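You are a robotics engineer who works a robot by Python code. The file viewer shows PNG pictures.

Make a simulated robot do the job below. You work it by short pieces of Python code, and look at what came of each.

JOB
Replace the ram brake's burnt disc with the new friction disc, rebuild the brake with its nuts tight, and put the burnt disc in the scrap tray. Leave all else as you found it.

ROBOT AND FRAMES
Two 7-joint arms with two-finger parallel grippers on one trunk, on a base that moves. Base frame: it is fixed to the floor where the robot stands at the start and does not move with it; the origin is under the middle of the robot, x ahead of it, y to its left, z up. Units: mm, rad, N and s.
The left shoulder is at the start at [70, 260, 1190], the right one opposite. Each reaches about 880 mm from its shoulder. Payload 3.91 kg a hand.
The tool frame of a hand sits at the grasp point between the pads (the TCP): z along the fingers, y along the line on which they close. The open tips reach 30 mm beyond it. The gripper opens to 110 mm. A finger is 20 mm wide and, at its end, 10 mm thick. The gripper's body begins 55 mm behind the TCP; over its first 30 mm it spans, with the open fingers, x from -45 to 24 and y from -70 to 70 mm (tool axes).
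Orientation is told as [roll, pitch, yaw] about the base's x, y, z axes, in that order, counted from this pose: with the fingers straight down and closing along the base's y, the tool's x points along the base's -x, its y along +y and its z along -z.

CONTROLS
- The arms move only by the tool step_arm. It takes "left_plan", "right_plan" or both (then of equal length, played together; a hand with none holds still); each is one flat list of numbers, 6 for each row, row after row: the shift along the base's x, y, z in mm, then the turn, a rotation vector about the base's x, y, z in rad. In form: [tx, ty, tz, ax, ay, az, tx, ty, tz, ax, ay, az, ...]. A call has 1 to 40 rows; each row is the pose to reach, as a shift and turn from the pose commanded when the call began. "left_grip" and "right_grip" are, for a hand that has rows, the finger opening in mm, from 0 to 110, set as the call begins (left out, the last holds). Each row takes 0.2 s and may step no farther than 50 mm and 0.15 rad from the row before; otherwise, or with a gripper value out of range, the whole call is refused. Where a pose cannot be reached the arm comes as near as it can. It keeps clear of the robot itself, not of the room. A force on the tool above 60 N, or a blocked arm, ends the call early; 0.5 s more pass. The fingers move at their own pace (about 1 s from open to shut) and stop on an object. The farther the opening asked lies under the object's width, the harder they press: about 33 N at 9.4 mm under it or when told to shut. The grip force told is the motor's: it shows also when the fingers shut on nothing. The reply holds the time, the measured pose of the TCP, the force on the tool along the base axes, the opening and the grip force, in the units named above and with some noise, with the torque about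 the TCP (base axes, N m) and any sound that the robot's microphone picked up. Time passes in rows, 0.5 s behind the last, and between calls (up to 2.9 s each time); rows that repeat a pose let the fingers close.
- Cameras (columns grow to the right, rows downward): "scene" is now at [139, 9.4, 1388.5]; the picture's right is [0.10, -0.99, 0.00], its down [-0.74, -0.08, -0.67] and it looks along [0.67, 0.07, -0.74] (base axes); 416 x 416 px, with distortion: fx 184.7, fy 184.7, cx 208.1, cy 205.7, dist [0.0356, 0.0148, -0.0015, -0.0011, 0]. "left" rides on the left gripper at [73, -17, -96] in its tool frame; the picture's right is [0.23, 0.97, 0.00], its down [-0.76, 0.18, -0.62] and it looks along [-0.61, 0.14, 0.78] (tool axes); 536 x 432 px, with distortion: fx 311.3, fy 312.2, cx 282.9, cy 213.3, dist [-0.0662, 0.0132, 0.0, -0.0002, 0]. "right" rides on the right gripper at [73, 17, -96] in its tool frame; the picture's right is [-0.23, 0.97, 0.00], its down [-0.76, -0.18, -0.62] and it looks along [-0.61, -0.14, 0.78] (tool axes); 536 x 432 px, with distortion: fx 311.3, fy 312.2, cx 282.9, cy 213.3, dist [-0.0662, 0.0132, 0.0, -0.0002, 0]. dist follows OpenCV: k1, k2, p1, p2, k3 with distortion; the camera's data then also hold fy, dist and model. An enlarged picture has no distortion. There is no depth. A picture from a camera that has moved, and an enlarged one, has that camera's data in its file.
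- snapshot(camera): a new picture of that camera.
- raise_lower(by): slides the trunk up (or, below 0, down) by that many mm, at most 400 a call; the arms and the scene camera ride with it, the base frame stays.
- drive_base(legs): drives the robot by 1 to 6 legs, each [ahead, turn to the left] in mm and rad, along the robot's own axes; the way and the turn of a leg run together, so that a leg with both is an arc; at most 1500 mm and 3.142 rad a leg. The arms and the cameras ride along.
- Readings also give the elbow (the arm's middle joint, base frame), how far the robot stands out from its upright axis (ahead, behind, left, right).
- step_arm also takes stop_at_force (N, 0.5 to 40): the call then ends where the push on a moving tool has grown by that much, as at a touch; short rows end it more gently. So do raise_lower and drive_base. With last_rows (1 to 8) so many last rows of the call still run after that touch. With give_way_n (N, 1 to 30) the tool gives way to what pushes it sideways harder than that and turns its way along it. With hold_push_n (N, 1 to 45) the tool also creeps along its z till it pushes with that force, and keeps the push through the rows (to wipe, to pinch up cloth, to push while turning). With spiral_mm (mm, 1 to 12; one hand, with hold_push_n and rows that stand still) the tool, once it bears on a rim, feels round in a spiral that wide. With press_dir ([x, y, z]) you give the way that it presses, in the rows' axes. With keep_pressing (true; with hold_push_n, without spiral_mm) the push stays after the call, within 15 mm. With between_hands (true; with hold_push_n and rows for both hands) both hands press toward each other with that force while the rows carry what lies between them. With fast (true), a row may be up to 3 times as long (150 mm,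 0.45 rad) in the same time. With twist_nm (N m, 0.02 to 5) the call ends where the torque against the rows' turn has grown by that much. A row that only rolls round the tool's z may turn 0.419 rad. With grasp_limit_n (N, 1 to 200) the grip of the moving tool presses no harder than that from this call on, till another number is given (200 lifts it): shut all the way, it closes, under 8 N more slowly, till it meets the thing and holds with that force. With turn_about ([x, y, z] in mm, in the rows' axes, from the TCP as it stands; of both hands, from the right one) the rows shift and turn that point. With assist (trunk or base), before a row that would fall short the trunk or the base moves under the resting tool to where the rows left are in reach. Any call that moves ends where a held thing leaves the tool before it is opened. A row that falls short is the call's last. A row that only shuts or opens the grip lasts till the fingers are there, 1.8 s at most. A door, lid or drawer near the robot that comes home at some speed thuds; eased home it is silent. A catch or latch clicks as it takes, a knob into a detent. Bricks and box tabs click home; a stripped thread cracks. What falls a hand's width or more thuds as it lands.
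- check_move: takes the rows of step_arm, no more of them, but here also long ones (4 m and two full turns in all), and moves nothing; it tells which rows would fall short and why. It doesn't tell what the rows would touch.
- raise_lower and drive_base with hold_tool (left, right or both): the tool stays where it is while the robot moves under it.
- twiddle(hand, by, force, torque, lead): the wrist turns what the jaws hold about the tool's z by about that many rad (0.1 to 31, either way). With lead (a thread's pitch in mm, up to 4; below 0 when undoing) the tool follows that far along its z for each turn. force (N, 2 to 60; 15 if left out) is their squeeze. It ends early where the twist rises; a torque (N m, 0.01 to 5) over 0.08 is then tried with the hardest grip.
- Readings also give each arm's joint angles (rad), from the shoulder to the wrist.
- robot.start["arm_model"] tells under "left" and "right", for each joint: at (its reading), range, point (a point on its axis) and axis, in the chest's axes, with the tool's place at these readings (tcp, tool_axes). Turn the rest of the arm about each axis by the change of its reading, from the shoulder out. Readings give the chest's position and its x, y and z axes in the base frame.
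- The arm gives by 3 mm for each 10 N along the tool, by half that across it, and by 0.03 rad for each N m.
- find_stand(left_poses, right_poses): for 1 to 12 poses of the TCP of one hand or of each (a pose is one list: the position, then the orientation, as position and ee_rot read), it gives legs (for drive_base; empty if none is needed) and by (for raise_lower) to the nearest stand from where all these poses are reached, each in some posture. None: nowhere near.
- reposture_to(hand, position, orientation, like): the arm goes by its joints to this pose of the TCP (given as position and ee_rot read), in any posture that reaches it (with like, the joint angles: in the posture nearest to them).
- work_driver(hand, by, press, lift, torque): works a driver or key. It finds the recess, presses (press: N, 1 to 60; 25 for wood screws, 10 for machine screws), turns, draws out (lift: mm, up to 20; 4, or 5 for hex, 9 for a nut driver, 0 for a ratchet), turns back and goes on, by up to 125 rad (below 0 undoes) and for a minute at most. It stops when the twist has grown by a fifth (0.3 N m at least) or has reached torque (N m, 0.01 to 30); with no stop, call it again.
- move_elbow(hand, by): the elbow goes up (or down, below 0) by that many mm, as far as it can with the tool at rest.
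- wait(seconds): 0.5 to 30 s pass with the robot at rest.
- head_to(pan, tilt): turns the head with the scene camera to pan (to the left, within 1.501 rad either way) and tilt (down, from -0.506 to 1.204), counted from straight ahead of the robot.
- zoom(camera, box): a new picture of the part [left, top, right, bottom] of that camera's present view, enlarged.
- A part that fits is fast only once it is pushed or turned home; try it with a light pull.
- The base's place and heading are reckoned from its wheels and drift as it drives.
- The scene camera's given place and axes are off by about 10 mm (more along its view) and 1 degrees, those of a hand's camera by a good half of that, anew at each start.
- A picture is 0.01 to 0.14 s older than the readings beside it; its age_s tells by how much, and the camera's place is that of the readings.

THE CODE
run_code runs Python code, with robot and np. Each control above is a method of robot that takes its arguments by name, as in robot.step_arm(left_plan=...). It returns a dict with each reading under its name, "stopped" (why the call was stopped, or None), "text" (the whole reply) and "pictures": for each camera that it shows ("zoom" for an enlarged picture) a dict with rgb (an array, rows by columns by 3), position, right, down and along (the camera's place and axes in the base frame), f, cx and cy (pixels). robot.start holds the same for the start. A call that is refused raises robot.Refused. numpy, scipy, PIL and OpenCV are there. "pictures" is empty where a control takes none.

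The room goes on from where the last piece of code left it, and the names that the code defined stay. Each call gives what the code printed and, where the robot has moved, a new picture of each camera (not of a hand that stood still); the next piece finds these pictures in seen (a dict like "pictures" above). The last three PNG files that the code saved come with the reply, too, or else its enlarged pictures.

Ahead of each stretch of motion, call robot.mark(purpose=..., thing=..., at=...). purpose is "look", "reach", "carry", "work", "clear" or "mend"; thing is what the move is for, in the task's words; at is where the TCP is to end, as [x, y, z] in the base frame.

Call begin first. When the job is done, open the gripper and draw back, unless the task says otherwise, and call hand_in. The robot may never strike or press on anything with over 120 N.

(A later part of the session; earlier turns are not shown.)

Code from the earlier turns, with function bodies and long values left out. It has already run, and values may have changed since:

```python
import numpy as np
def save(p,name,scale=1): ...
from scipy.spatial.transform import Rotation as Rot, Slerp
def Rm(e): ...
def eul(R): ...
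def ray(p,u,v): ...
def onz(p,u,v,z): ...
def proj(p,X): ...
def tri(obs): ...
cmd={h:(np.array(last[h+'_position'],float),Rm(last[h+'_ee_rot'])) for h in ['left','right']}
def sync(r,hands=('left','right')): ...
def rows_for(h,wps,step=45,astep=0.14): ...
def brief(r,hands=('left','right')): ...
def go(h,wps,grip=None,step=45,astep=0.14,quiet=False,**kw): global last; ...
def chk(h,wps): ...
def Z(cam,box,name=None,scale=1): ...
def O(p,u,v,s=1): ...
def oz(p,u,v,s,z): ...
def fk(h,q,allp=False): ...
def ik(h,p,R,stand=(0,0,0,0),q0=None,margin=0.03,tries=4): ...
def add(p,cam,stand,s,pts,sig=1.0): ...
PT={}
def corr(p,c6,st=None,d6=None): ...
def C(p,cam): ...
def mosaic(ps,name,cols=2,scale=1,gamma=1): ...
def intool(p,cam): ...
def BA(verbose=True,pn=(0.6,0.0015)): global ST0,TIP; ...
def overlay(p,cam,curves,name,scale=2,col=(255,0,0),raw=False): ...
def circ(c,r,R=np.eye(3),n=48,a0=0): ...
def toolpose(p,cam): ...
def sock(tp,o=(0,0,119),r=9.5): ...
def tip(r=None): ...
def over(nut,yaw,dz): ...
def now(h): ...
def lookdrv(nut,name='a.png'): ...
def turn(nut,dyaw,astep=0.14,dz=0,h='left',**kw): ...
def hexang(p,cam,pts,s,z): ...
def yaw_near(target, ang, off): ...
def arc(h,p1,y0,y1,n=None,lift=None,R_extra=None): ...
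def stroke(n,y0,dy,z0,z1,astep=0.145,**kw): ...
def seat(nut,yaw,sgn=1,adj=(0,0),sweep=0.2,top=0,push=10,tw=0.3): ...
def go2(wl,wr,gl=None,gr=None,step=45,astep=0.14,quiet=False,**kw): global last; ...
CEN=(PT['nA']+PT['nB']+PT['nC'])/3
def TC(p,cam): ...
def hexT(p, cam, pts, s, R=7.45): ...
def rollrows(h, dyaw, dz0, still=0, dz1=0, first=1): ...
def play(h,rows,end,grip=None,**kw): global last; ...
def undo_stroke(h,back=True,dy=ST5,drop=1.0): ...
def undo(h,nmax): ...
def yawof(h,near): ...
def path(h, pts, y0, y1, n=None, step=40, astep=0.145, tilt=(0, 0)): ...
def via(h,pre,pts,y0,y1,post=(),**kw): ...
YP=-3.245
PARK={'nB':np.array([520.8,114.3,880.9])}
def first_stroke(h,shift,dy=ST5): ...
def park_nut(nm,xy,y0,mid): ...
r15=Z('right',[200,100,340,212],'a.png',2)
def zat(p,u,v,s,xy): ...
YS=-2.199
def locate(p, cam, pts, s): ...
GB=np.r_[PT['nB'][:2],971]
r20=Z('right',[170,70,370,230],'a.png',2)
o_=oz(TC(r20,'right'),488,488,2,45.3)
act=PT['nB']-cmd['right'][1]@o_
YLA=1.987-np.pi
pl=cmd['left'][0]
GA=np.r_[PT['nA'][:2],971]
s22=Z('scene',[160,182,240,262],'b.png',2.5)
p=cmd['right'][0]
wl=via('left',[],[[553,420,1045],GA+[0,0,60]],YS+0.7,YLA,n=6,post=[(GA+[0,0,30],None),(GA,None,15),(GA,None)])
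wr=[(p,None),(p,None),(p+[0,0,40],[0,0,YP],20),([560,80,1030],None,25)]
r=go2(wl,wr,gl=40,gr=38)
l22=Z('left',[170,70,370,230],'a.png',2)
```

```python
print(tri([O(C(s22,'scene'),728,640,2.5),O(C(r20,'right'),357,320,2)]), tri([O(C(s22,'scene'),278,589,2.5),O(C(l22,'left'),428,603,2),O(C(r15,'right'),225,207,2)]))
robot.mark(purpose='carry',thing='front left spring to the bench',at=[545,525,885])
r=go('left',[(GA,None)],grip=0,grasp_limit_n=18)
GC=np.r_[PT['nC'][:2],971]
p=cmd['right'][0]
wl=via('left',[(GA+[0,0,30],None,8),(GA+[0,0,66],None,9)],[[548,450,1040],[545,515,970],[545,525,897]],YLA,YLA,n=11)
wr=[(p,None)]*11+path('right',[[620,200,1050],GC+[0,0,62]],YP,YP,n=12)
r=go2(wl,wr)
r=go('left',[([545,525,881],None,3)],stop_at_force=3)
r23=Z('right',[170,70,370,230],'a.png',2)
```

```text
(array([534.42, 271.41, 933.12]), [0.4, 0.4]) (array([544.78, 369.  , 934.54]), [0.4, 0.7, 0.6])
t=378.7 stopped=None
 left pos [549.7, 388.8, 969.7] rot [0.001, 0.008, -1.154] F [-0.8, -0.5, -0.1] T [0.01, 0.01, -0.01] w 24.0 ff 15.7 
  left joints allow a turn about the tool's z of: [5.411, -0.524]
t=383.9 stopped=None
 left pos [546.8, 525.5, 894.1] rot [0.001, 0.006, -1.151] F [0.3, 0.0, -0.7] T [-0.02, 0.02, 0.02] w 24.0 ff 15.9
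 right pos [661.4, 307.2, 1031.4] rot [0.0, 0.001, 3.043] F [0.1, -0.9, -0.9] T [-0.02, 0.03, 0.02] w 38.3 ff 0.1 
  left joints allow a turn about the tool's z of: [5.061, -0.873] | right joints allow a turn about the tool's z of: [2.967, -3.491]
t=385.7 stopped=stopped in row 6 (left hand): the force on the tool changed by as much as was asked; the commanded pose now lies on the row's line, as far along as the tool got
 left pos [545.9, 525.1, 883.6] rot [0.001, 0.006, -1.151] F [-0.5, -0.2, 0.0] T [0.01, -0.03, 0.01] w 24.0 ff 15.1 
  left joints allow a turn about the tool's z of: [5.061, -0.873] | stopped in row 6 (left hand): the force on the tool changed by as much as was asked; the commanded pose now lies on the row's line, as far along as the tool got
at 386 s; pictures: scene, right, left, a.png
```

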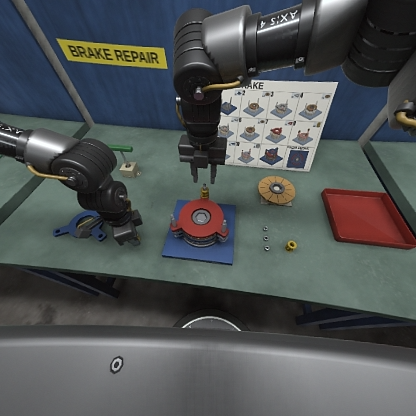

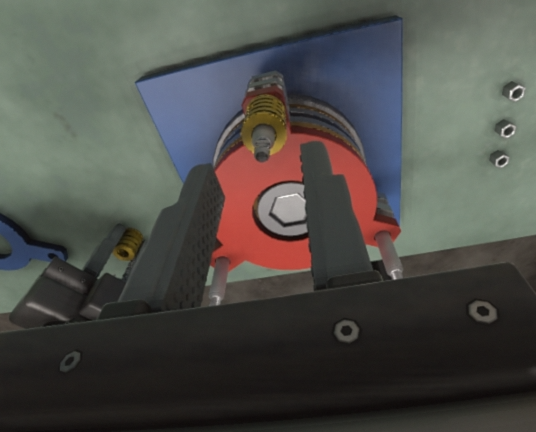

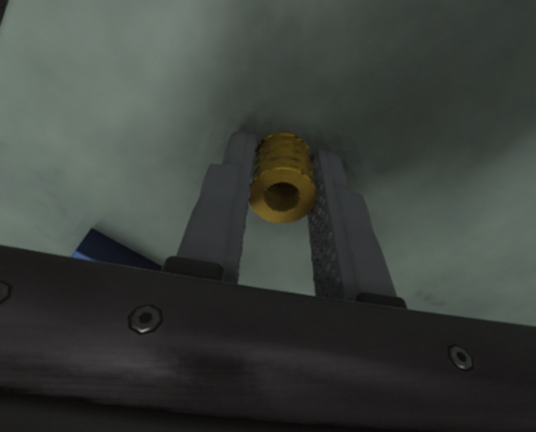

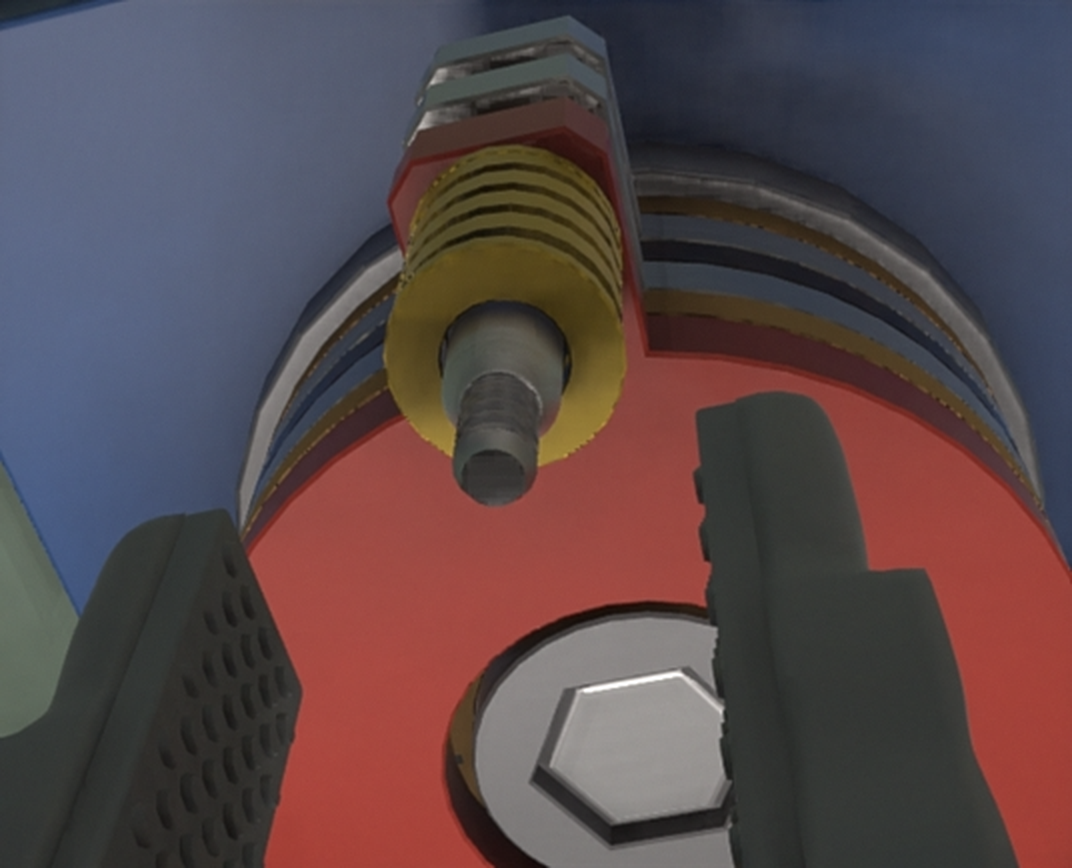

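```python
o_=oz(TC(r23,'right'),494,476,2,44.5); print(o_, PT['nC']-cmd['right'][1]@o_)
PARK['sA']=np.array([545.5,525.2,883.8]); cmd['left']=(PARK['sA'].copy(),Rm([0.001,0.005,YLA]))
robot.mark(purpose='reach',thing='back spring',at=GC.tolist())
p=cmd['left'][0]
r=go2([(p,None),(p,None),(p,None),(p+[0,0,40],[0,0,YLA],20),([548,500,1030],None,30)],[(GC+[0,0,40],None),(GC,None,14),(GC,None)],gl=40,grasp_limit_n=200)
robot.mark(purpose='carry',thing='back spring to the bench',at=[570,40,884])
r=go('right',[(GC,None)],grip=0,grasp_limit_n=18)
wr=via('right',[(GC+[0,0,30],None,8),(GC+[0,0,66],None,9)],[[630,200,1040],[578,65,975],[570,40,896]],YP,YP,n=12)
r=go('right',wr)
r=go('right',[([570,40,881],None,3)],stop_at_force=3)
s24=Z('scene',[160,182,240,262],'b.png',2.5)
```

```text
[ 0.38 -0.1  44.5 ] [ 661.8   306.89 1032.14]
t=388.1 stopped=None
 left pos [546.9, 501.0, 1029.7] rot [-0.004, -0.003, -1.153] F [0.1, -0.1, -0.3] T [0.02, 0.03, 0.0] w 40.2 ff 0.0
 right pos [662.0, 307.3, 972.4] rot [0.0, 0.001, 3.043] F [-0.1, 0.6, 0.3] T [0.03, -0.01, -0.04] w 38.3 ff 0.2 
  left joints allow a turn about the tool's z of: [5.236, -0.698] | right joints allow a turn about the tool's z of: [2.967, -3.491]
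t=389.3 stopped=None
 right pos [662.0, 307.5, 972.1] rot [0.0, 0.001, 3.043] F [0.3, -0.1, 0.4] T [-0.01, 0.01, 0.02] w 24.0 ff 15.5 
  right joints allow a turn about the tool's z of: [2.967, -3.491]
t=393.8 stopped=None
 right pos [568.6, 39.7, 895.4] rot [0.0, 0.001, 3.045] F [0.3, 0.3, -0.5] T [0.0, 0.01, 0.0] w 24.0 ff 15.4 
  right joints allow a turn about the tool's z of: [2.793, -2.967]
t=395.5 stopped=stopped in row 5 (right hand): the force on the tool changed by as much as was asked; the commanded pose now lies on the row's line, as far along as the tool got
 right pos [570.6, 39.0, 885.8] rot [0.0, 0.001, 3.043] F [-0.3, 0.5, 0.1] T [0.03, -0.08, 0.0] w 24.0 ff 15.8 
  right joints allow a turn about the tool's z of: [2.793, -2.967] | stopped in row 5 (right hand): the force on the tool changed by as much as was asked; the commanded pose now lies on the row's line, as far along as the tool got
at 395 s; pictures: scene, right, left, b.png
```

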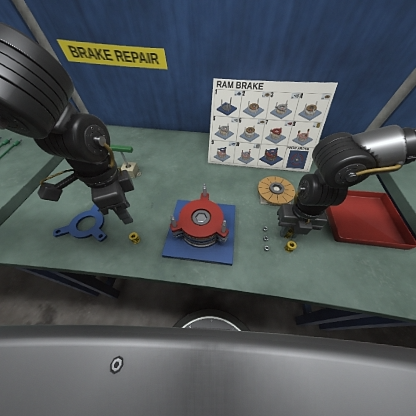

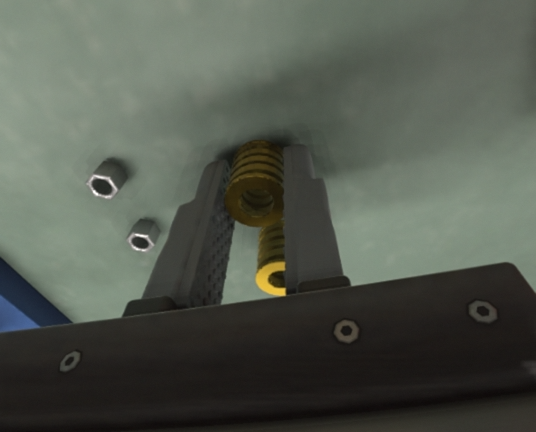

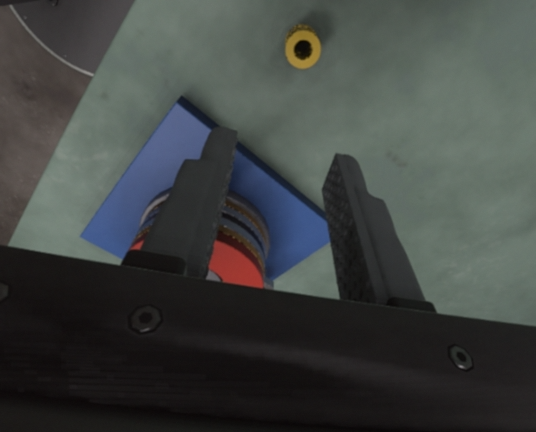

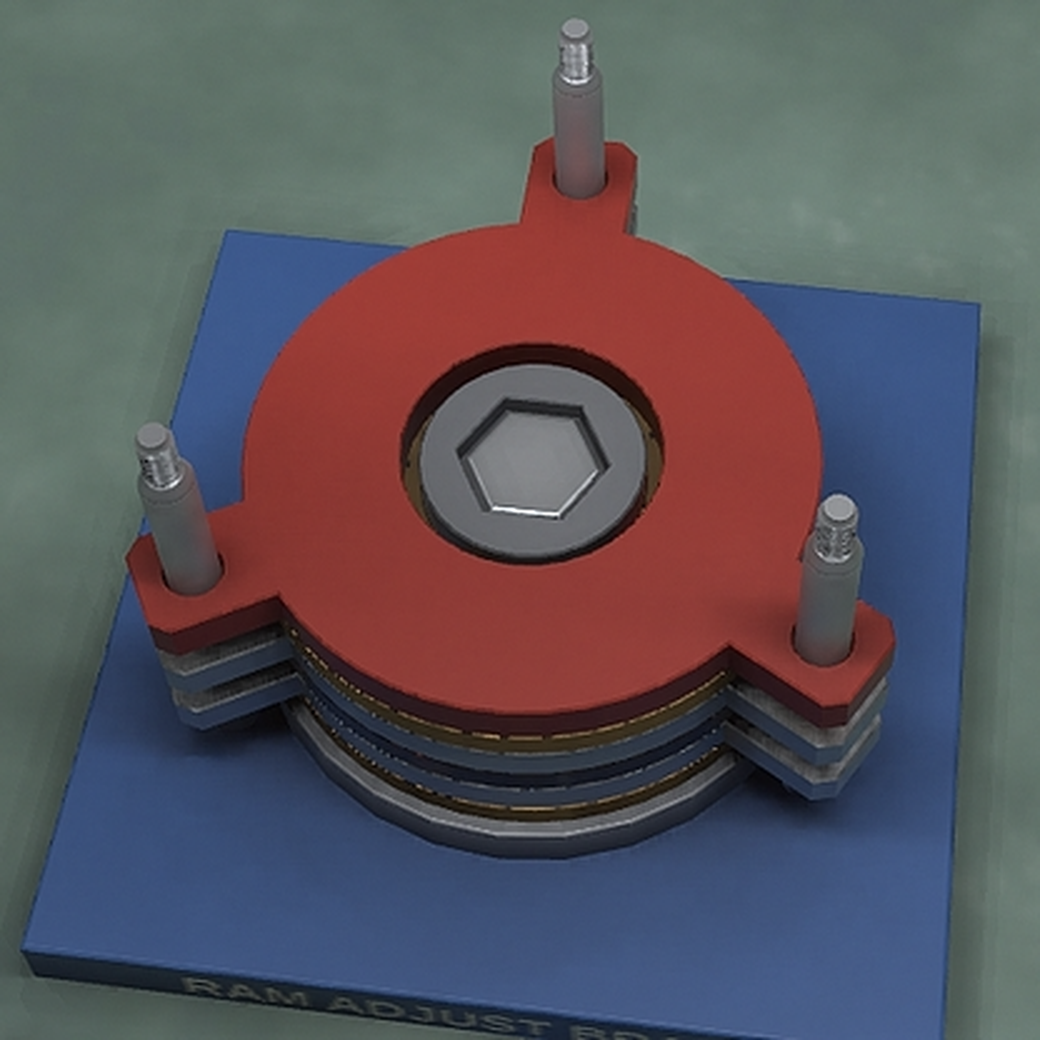

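```python
PARK['sC']=np.array([570,39.6,885.6]); cmd['right']=(PARK['sC'].copy(),Rm([0,0.001,YP]))
cs=C(s24,'scene'); ANG={'A':1.987,'B':-2.199,'C':-0.104}
def lugc(X,k):
    a=ANG[k]; d=(np.array(X)-CEN)[:2]; return np.array([d@[np.cos(a),np.sin(a)],d@[-np.sin(a),np.cos(a)]])
for k,pts in dict(A=[(280,595),(170,633),(151,623),(126,556),(137,538),(244,499)],B=[(728,645),(824,706),(846,704),(893,640),(887,617)],C=[(520,224),(535,148),(550,139),(624,143),(637,156),(624,234)]).items():
    print(k,[lugc(oz(cs,u,v,2.5,934),k).round(1).tolist() for u,v in pts])
YRB=-2.199-np.pi
def lugs(c,z,r=80.5,tilt=0.0):
    out={}
    for h,k,y in (('left','A',YLA),('right','B',YRB)):
        u=np.array([np.cos(ANG[k]),np.sin(ANG[k]),0]); t=np.array([-u[1],u[0],0])
        R=Rot.from_rotvec(t*tilt).as_matrix()@Rm([0,0,y])
        tipp=np.r_[c[:2],z]+u*r
        out[h]=(tipp-R@np.array([0,0,30.]),R)
    return out
def chk2(wl,wr):
    rl,_=rows_for('left',wl,2000,1.5); rr,_=rows_for('right',wr,2000,1.5)
    n=max(len(rl),len(rr)); rl+=[rl[-1]]*(n-len(rl)); rr+=[rr[-1]]*(n-len(rr))
    r=robot.check_move(left_plan=[float(x) for r_ in rl for x in r_],right_plan=[float(x) for r_ in rr for x in r_]); print(n,r['text'])
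PP=np.array([785,445.])
for tilt in (0,0.1,0.2):
    seq=[lugs(CEN,1000,tilt=tilt),lugs(CEN,905,tilt=tilt),lugs(CEN,1000,tilt=tilt),lugs(PP,1000,tilt=tilt),lugs(PP,851,tilt=tilt)]
    print(tilt); chk2([(cmd['left'][0],None)]+[s['left'] for s in seq],[([540,80,1030],[0,0,-4.3])]+[s['right'] for s in seq])
print([onz(C(seen['scene'],'scene'),u,v,850) for u,v in [(208,162),(309,170)]])
```

```text
A [[64.4, 13.5], [89.2, 13.1], [92.3, 9.2], [92.8, -9.2], [89.3, -12.7], [64.4, -13.1]]
B [[64.5, -13.6], [89.2, -13.1], [92.6, -9.9], [92.1, 8.7], [88.0, 12.6]]
C [[64.2, 12.7], [88.4, 12.7], [91.7, 9.4], [92.6, -9.1], [88.8, -12.9], [64.1, -12.8]]
0
6 right hand would fall short: row 5, 6 (row 5: the arm would meet the robot's body; short by 27.0 mm and 0.0 rad; no clear posture reaches the last pose from here; it does with the base 100.0 mm ahead and 0.0 to the left; it does with the tool turned by [0.262, 0.035, 0.0] rad about the base axes; with assist the robot looks for a place from which the rows are in reach)
0.1
6 every row is in reach
0.2
6 every row is in reach
[array([921.54, 303.05, 850.  ]), array([ 873.32, -117.62,  850.  ])]
at 395 s; pictures: scene
```

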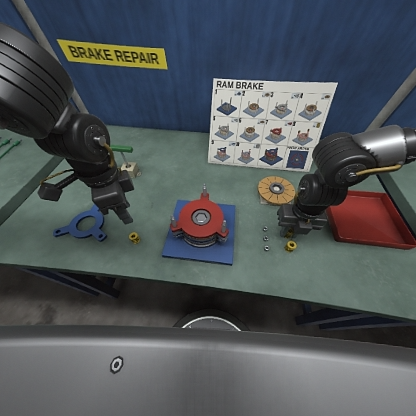

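```python
PP=np.array([805,345.]); TILT=0.08; RL=79
def LG(c,z): return lugs(c,z,RL,TILT)
seq=[LG(CEN,1000),LG(CEN,905),LG(CEN,1000),LG(PP,1000),LG(PP,851)]
chk2([(cmd['left'][0],None)]+[s['left'] for s in seq],[([540,80,1030],[0,0,-4.3])]+[s['right'] for s in seq])
g=LG(CEN,995)
robot.mark(purpose='reach',thing='red pressure plate, by its two front lugs',at=LG(CEN,923.7)['right'][0].tolist())
def blend(h,pts,R1,n,R_start=None,p_start=None,long_way=None):
    from scipy.interpolate import PchipInterpolator
    p0=cmd[h][0] if p_start is None else np.array(p_start,float); R_0=cmd[h][1] if R_start is None else R_start
    P=np.array([p0]+[np.array(p,float) for p in pts]); s=np.r_[0,np.cumsum(np.maximum(np.linalg.norm(np.diff(P,axis=0),axis=1),1e-3))]
    f=PchipInterpolator(s,P); rv=Rot.from_matrix(R1@R_0.T).as_rotvec()
    return [(f(s[-1]*i/n),Rot.from_rotvec(rv*i/n).as_matrix()@R_0,49.9) for i in range(1,n+1)]
p=cmd['right'][0]; pl=cmd['left'][0]
wr=[(p,None),(p,None),(p+[0,0,42],None,21)]+blend('right',[[555,70,1000],[538,170,1040],g['right'][0]],g['right'][1],16,p_start=p+[0,0,42])
wl=[(pl,None)]*10+blend('left',[g['left'][0]],g['left'][1],10)
r=go2(wl,wr,gl=40,gr=40,astep=0.1499,grasp_limit_n=200)
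l25=Z('left',[170,70,370,230],'a.png',1.5); r25=Z('right',[170,70,370,230],'b.png',1.5)
print(r['left_joint angles'],r['right_joint angles'])
```

```text
6 every row is in reach
t=400.2 stopped=None
 left pos [550.3, 390.0, 1025.1] rot [-0.006, -0.079, -1.15] F [0.0, -0.1, -0.3] T [0.05, -0.01, -0.03] w 40.2 ff 0.1
 right pos [534.4, 249.1, 1022.9] rot [0.006, -0.076, 0.948] F [0.2, -0.1, -0.4] T [0.01, 0.02, -0.02] w 40.2 ff 0.1 
  left joints allow a turn about the tool's z of: [5.411, -0.524] | right joints allow a turn about the tool's z of: [0.175, -5.76]
[2.082, 0.353, -1.845, 2.328, -1.117, 0.229, 2.428] [2.054, 0.089, -1.77, 2.183, -1.127, 0.237, 2.717]
at 400 s; pictures: scene, right, left, a.png, b.png
```

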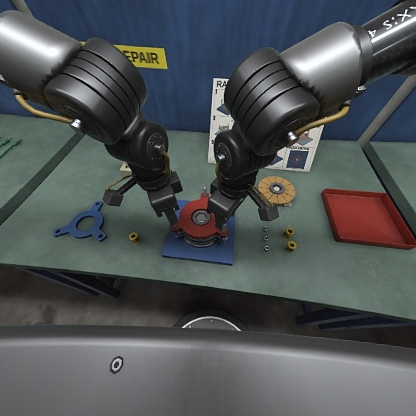

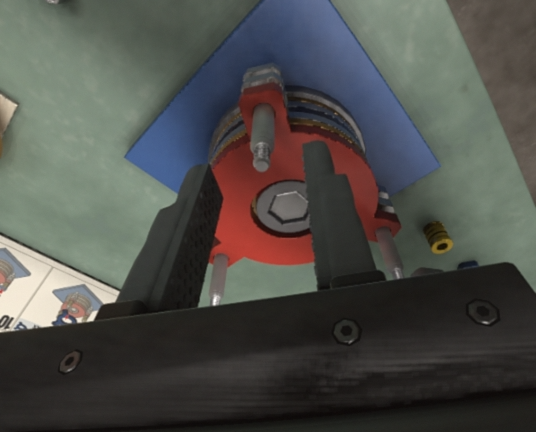

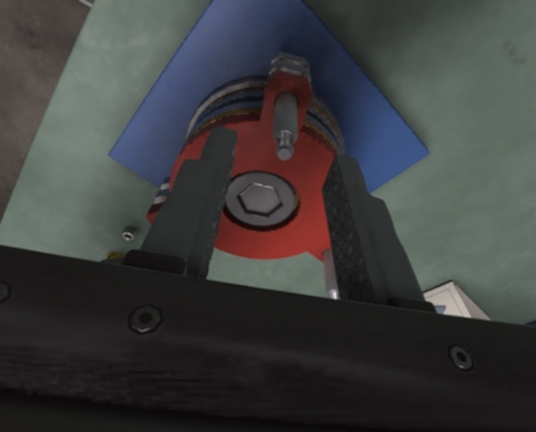

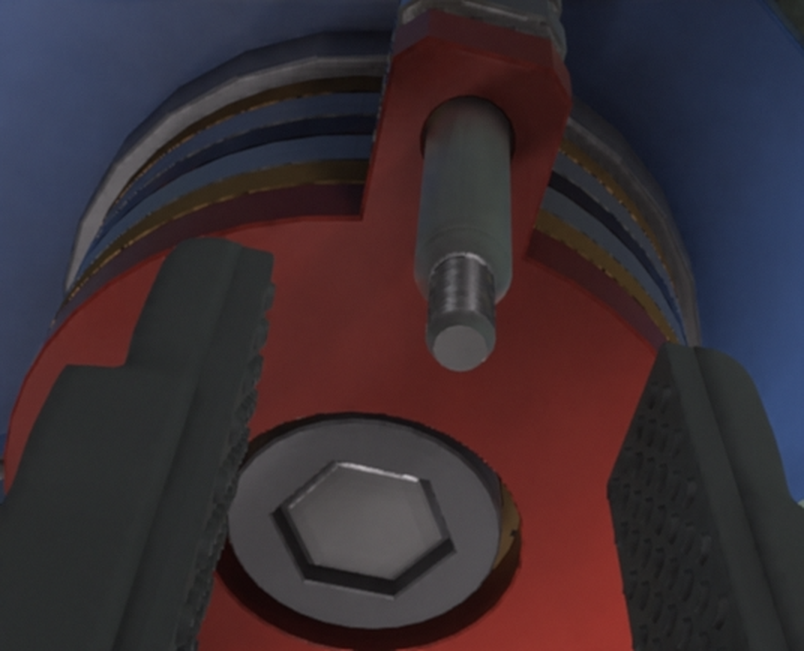

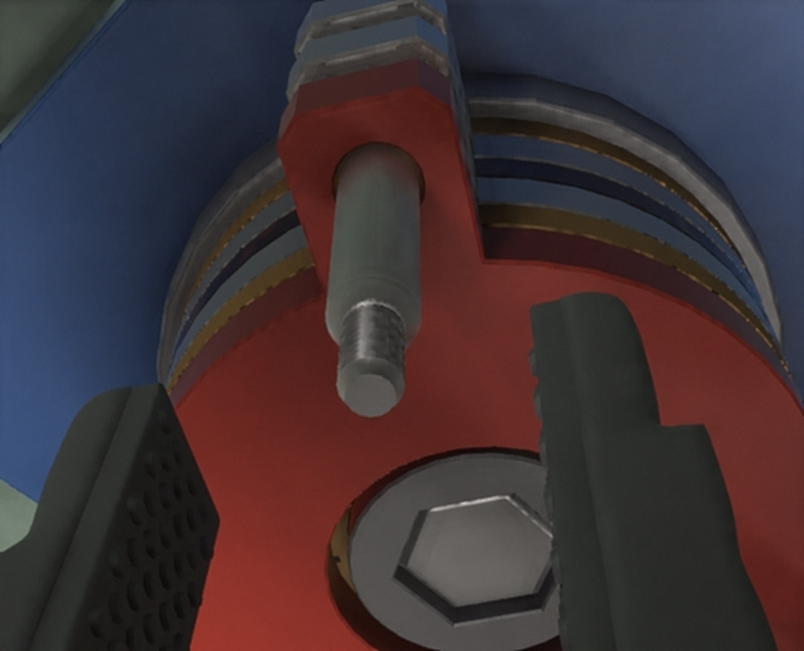

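```python
def studfix(p,h,nm,u,v,s):
    X=oz(C(p,h),u,v,s,PT[nm][2]); tp=toolpose(p,h)[0]; act=tp+PT[nm]-X
    print(h,'actual',act,'cmd',cmd[h][0],'diff',act-cmd[h][0]); return act-cmd[h][0]
dl=studfix(l25,'left','nA',461,346,1.5); dr=studfix(r25,'right','nB',370,396,1.5)
print(locate(seen['left'],'left',dict(nA=(284.5,154),bFR=(109,155),bBL=(429,152)),1)-cmd['left'][0])
print(locate(seen['right'],'right',dict(nB=(260.5,165.5),bBR=(124,156),bFL=(440,168)),1)-cmd['right'][0])
```

```text
left actual [ 548.41  390.75 1025.15] cmd [ 549.8  389.7 1024.9] diff [-1.4   1.05  0.24]
right actual [ 534.59  248.18 1022.6 ] cmd [ 534.88  249.4  1024.9 ] diff [-0.29 -1.22 -2.3 ]
resid [0.9, 0.3, 0.7] read [ 550.37  389.96 1025.15] rot [   -4.95   -82.33 -1149.37]
[-0.58  1.07  0.6 ]
resid [0.2, 1.1, 1.1] read [ 535.34  249.36 1022.6 ] rot [  5.17 -78.1  947.78]
[-0.35 -0.47 -1.98]
at 400 s; pictures: none, as the robot has not moved
```

```python
def bump(h,d): cmd[h]=(cmd[h][0]+np.array(d,float),cmd[h][1])
bump('left',[-0.4,0.8,0.3]); bump('right',[-0.2,-0.5,-1.7])
def both(poses,step=45,**kw):
    wl=[];wr=[];pl=cmd['left'][0];pr=cmd['right'][0]
    for ps in poses:
        g,st=(ps if isinstance(ps,tuple) else (ps,step))
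        n=max(1,int(np.ceil(max(np.linalg.norm(g['left'][0]-pl),np.linalg.norm(g['right'][0]-pr))/st-1e-6)))
        for i in range(1,n+1):
            wl.append((pl+(g['left'][0]-pl)*i/n,g['left'][1],49.9)); wr.append((pr+(g['right'][0]-pr)*i/n,g['right'][1],49.9))
        pl=g['left'][0];pr=g['right'][0]
    r=go2(wl,wr,**kw)
    if 'left_mean force' in r: print(' mean',r['left_mean force'],r['right_mean force'])
    return r
r=both([(LG(CEN,975),12),(LG(CEN,932),15),(LG(CEN,924),8),LG(CEN,924)])
l26=Z('left',[170,70,370,230],'a.png',1.5); r26=Z('right',[170,70,370,230],'b.png',1.5)
```

```text
t=402.0 stopped=None
 left pos [548.5, 389.6, 952.3] rot [-0.006, -0.079, -1.15] F [-0.3, 0.7, -0.2] T [-0.01, 0.0, -0.01] w 40.2 ff 0.1
 right pos [534.6, 249.7, 954.2] rot [0.002, -0.079, 0.951] F [-0.1, -0.7, 0.5] T [-0.01, 0.02, 0.03] w 40.2 ff 0.1 
  left joints allow a turn about the tool's z of: [5.411, -0.524] | right joints allow a turn about the tool's z of: [0.175, -5.76]
at 402 s; pictures: scene, right, left, a.png, b.png
```

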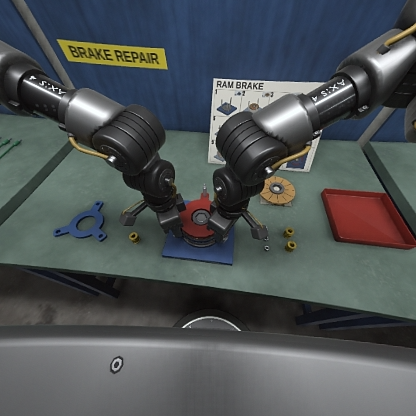

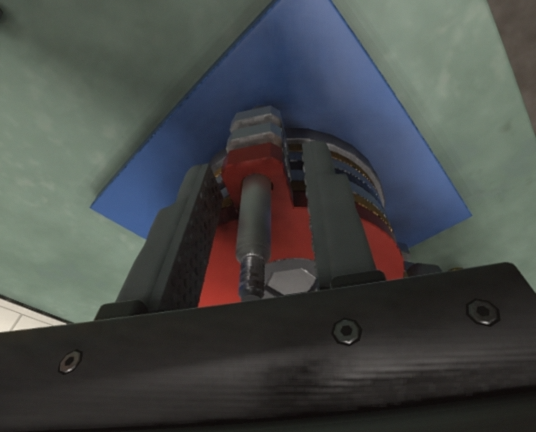

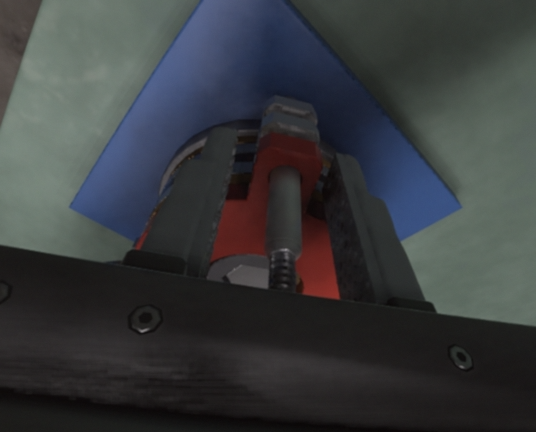

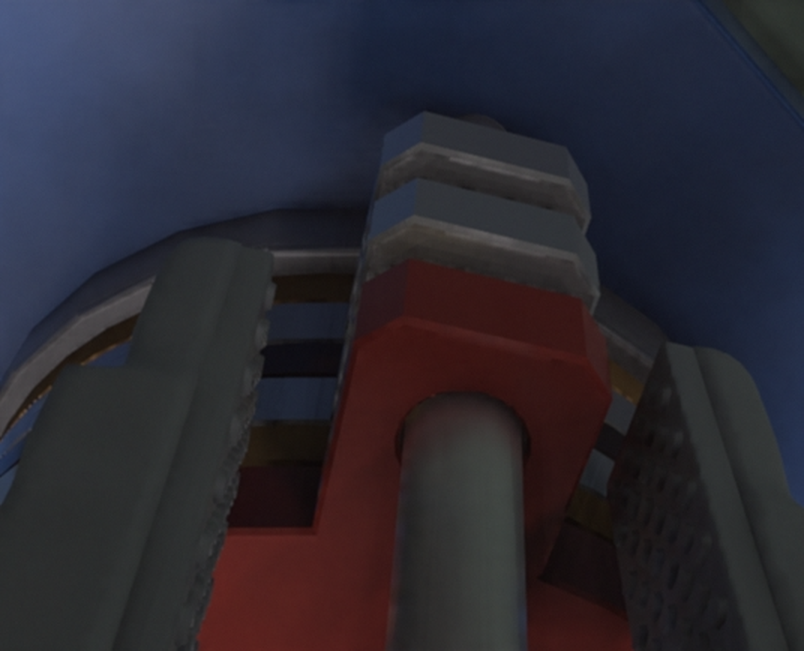

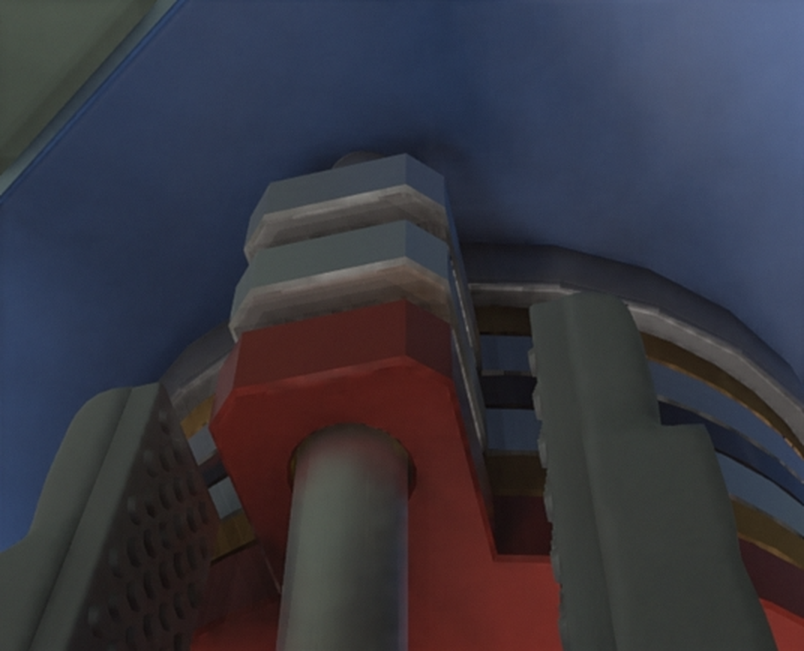

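```python
r=both([LG(CEN,924)],gl=0,gr=0,grasp_limit_n=200)
robot.mark(purpose='carry',thing='red pressure plate off the studs',at=LG(CEN,1000)['right'][0].tolist())
r=both([(LG(CEN,936),3),LG(CEN,936),LG(CEN,936)],stop_at_force=15)
def model_plate(c,z,R=np.eye(3),rin=30,rout=66,rt=92.5):
    cs_=[circ([0,0,0],rin),circ([0,0,0],rout)]
    for k,a in ANG.items():
        u=np.array([np.cos(a),np.sin(a),0]);t=np.array([-u[1],u[0],0]); r0=np.sqrt(rout**2-13**2)
        cs_.append(np.array([u*r0+t*13,u*(rt-3.5)+t*13,u*rt+t*9.4,u*rt-t*9.4,u*(rt-3.5)-t*13,u*r0-t*13])); cs_.append(circ(u*80,7))
    return [x@R.T+np.r_[c[:2],z] for x in cs_]
s27=Z('scene',[165,175,240,250]); overlay(s27,'scene',model_plate(CEN,946),'a.png',2.5,col=(255,255,0));
```

```text
t=402.8 stopped=None
 left pos [549.4, 390.3, 953.4] rot [-0.003, -0.079, -1.152] F [-0.5, 1.2, 2.8] T [0.06, -0.06, -0.08] w 25.8 ff 32.6
 right pos [535.2, 249.6, 955.9] rot [0.003, -0.079, 0.946] F [2.7, -1.0, 0.0] T [-0.01, 0.03, -0.02] w 25.9 ff 32.8 
  left joints allow a turn about the tool's z of: [5.411, -0.524] | right joints allow a turn about the tool's z of: [0.175, -5.76]
 mean [0.22, 1.02, 1.47] [1.05, -1.01, 0.13]
t=404.2 stopped=None
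 left pos [549.3, 390.3, 961.8] rot [-0.012, -0.074, -1.149] F [0.1, 3.7, -4.9] T [0.04, 0.2, 0.03] w 25.8 ff 33.6
 right pos [535.5, 249.1, 963.1] rot [0.008, -0.069, 0.948] F [0.6, -4.6, -5.3] T [-0.08, 0.25, -0.06] w 25.9 ff 32.6 
  left joints allow a turn about the tool's z of: [5.411, -0.524] | right joints allow a turn about the tool's z of: [0.175, -5.76]
 mean [0.43, 3.65, -5.16] [-0.76, -4.23, -6.21]
at 404 s; pictures: scene, right, left, a.png
```

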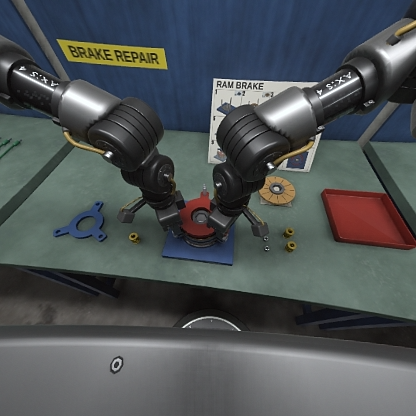

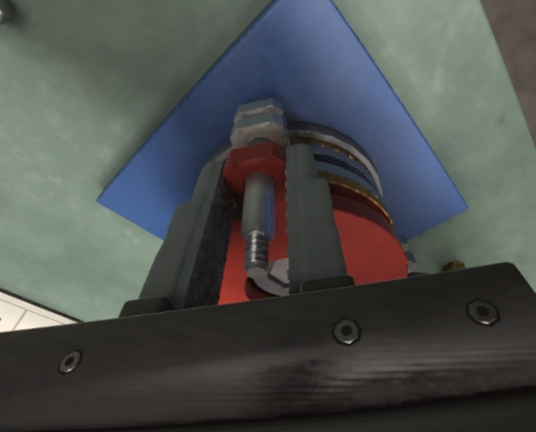

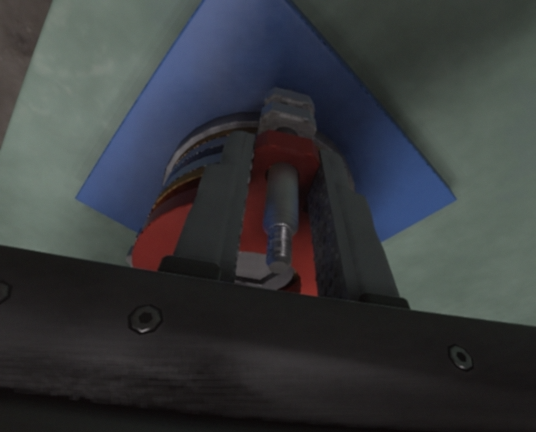

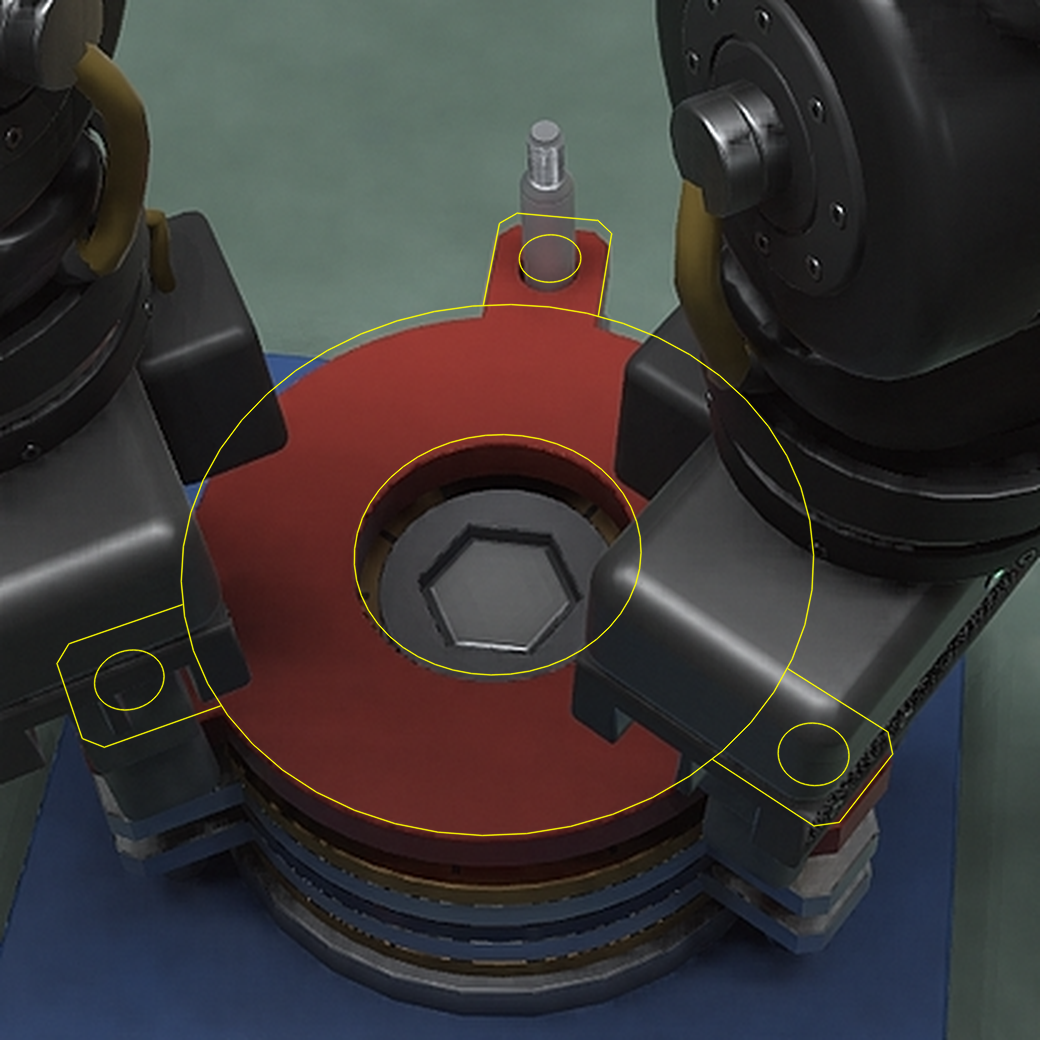

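```python
r=both([(LG(CEN,985),7),(LG(CEN,1006),7)],stop_at_force=12)
s28=Z('scene',[165,165,240,240]); overlay(s28,'scene',model_plate(CEN,1014),'a.png',2.5,col=(255,255,0));
```

```text
t=407.7 stopped=None
 left pos [550.7, 392.1, 1036.0] rot [-0.009, -0.068, -1.152] F [-0.9, 2.3, -8.3] T [0.27, 0.15, -0.02] w 25.8 ff 33.0
 right pos [536.0, 250.0, 1034.6] rot [0.011, -0.075, 0.949] F [0.9, -1.2, -4.2] T [0.04, 0.28, -0.08] w 25.9 ff 33.4 
  left joints allow a turn about the tool's z of: [5.411, -0.524] | right joints allow a turn about the tool's z of: [0.175, -5.76]
at 408 s; pictures: scene, right, left, a.png
```

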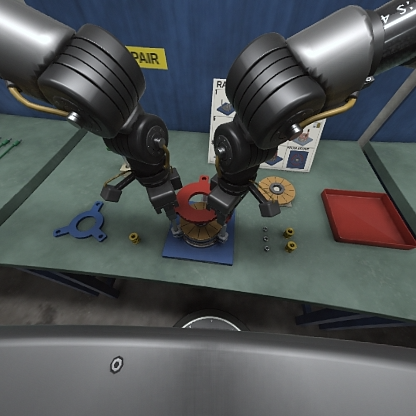

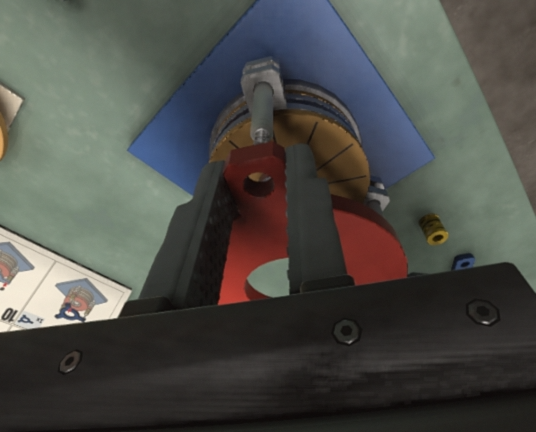

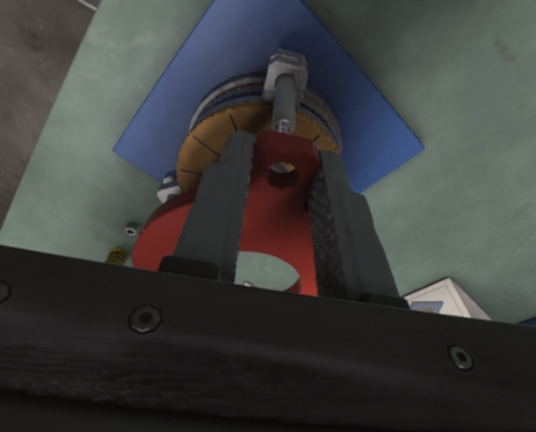

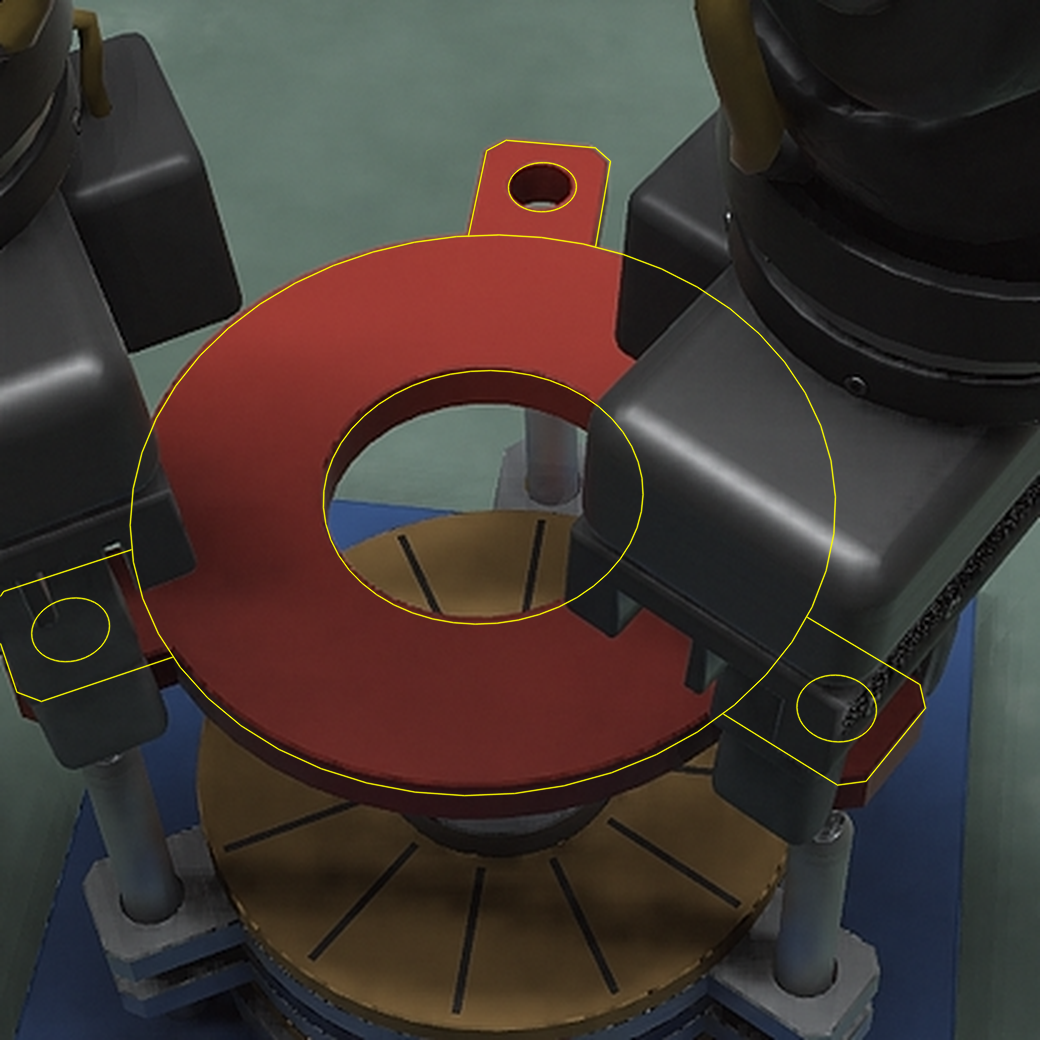

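```python
robot.mark(purpose='carry',thing='red pressure plate to the bench',at=LG(PP,852)['right'][0].tolist())
def smooth(pts,n):
    from scipy.interpolate import PchipInterpolator
    P=np.array(pts,float); s=np.r_[0,np.cumsum(np.linalg.norm(np.diff(P,axis=0),axis=1))]; f=PchipInterpolator(s,P)
    u=np.arange(1,n+1)/n; u=0.35*u+0.65*(3*u**2-2*u**3); return f(u*s[-1])
pts=smooth([[CEN[0],CEN[1],1006],[700,332,1008],[785,343,995],[PP[0],PP[1],940],[PP[0],PP[1],868]],20)
r=both([(LG(p,p[2]),49) for p in pts])
r=both([(LG(PP,848),3)],stop_at_force=6)
l29=Z('left',[170,70,370,230],'a.png',1.5)
```

```text
t=412.1 stopped=None
 left pos [772.2, 421.3, 896.7] rot [-0.01, -0.075, -1.15] F [0.1, 3.6, -7.3] T [0.07, 0.08, 0.0] w 25.8 ff 33.4
 right pos [758.7, 280.0, 895.9] rot [0.011, -0.073, 0.949] F [-0.4, -3.4, -5.1] T [0.1, 0.37, -0.07] w 25.9 ff 32.9 
  left joints allow a turn about the tool's z of: [4.712, -1.571] | right joints allow a turn about the tool's z of: [1.222, -5.236]
synced left 2.3523794007806975
synced right 3.256236138781385
t=414.3 stopped=stopped in row 7 (right hand): the force on the tool changed by as much as was asked; the commanded pose now lies on the row's line, as far along as the tool got
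 left pos [773.0, 420.3, 879.9] rot [0.003, -0.083, -1.145] F [-0.2, 3.1, -4.4] T [0.02, 0.05, 0.03] w 25.8 ff 32.5
 right pos [759.1, 280.4, 880.2] rot [-0.001, -0.079, 0.951] F [-0.4, -2.7, 0.1] T [0.14, 0.24, 0.09] w 25.9 ff 33.0 
  left joints allow a turn about the tool's z of: [4.712, -1.571] | right joints allow a turn about the tool's z of: [1.396, -5.236] | stopped in row 7 (right hand): the force on the tool changed by as much as was asked; the commanded pose now lies on the row's line, as far along as the tool got
at 414 s; pictures: scene, right, left, a.png
```

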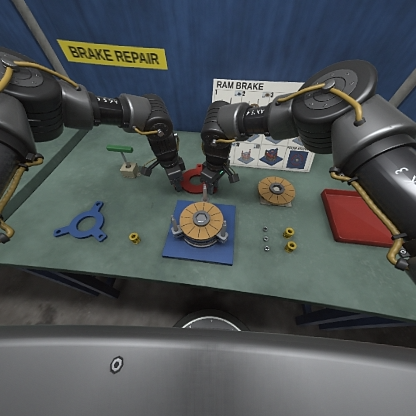

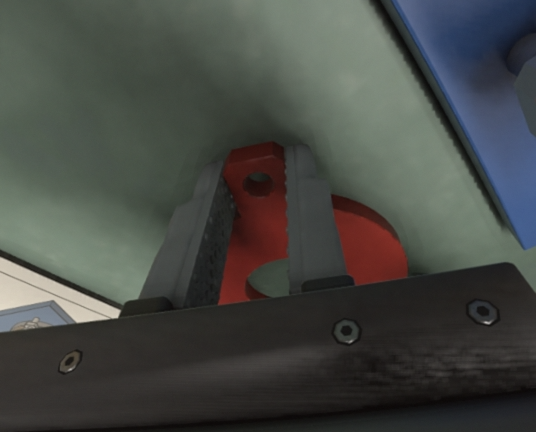

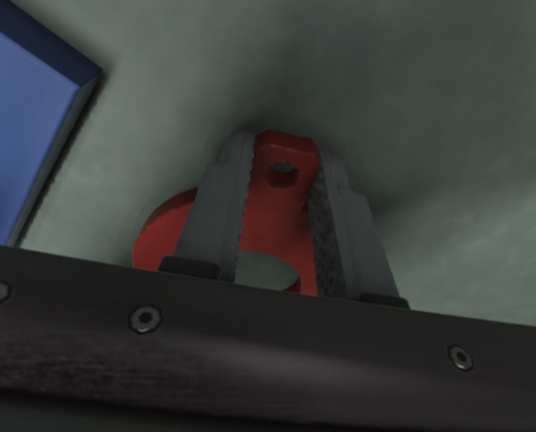

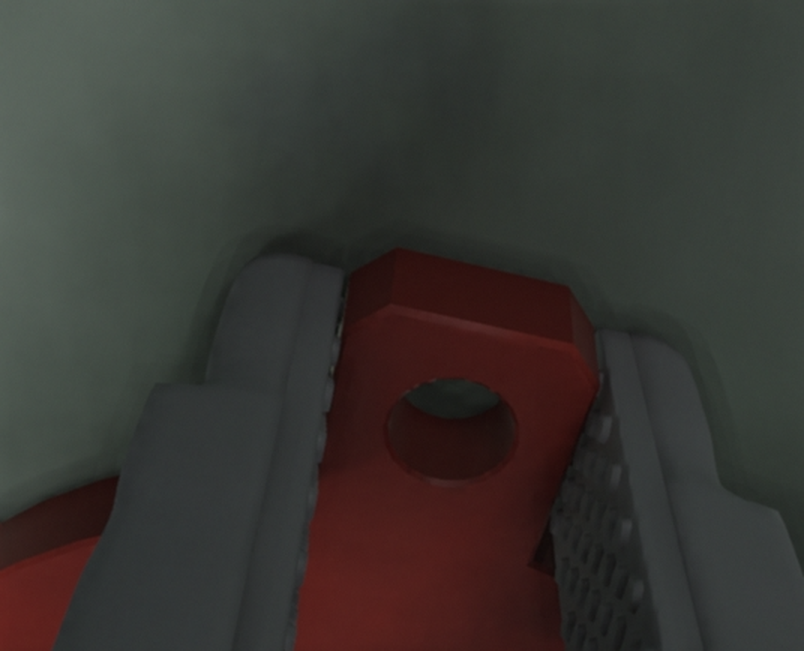

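```python
g=LG(PP,850.3); cmd['left']=g['left']; cmd['right']=g['right']
PARK['red']=(PP.copy(),850.5)
HUB=np.array([CEN[0],CEN[1],955.5])
robot.mark(purpose='clear',thing='red pressure plate',at=LG(PP,900)['right'][0].tolist())
r=both([g,g,(LG(PP,890),20)],gl=42,gr=42)
robot.mark(purpose='reach',thing='top friction disc',at=HUB.tolist())
wl=blend('left',[[765,420,1010],[690,380,1050],HUB+[0,0,75]],Rm([0,0,YLA]),13)
wr=blend('right',[[750,255,1010],[680,150,1045],[600,90,1045]],cmd['right'][1],11)
r=go2(wl,wr,gl=66)
l30=Z('left',[170,30,390,206],'a.png',2)
s30=Z('scene',[165,150,225,210]); overlay(s30,'scene',model_plate(PP,862),'b.png',2,col=(255,255,0));
```

```text
t=416.5 stopped=None
 left pos [770.6, 419.1, 920.9] rot [-0.003, -0.082, -1.154] F [0.7, -0.6, 0.4] T [0.0, 0.01, 0.02] w 41.9 ff 0.0
 right pos [757.4, 280.4, 921.3] rot [0.0, -0.079, 0.95] F [0.8, -0.4, -0.6] T [0.0, -0.02, 0.04] w 41.7 ff 0.0 
  left joints allow a turn about the tool's z of: [4.887, -1.571] | right joints allow a turn about the tool's z of: [1.222, -5.236]
t=419.6 stopped=None
 left pos [583.6, 314.4, 1030.2] rot [-0.004, -0.006, -1.153] F [-0.4, 0.0, -0.2] T [-0.01, -0.01, 0.03] w 65.8 ff 0.1
 right pos [599.2, 90.5, 1048.0] rot [0.0, -0.079, 0.95] F [0.2, -0.5, -0.6] T [0.0, -0.01, -0.03] w 41.7 ff 0.0 
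  left joints allow a turn about the tool's z of: [5.411, -0.698] | right joints allow a turn about the tool's z of: [0.698, -5.236]
at 420 s; pictures: scene, right, left, a.png, b.png
```

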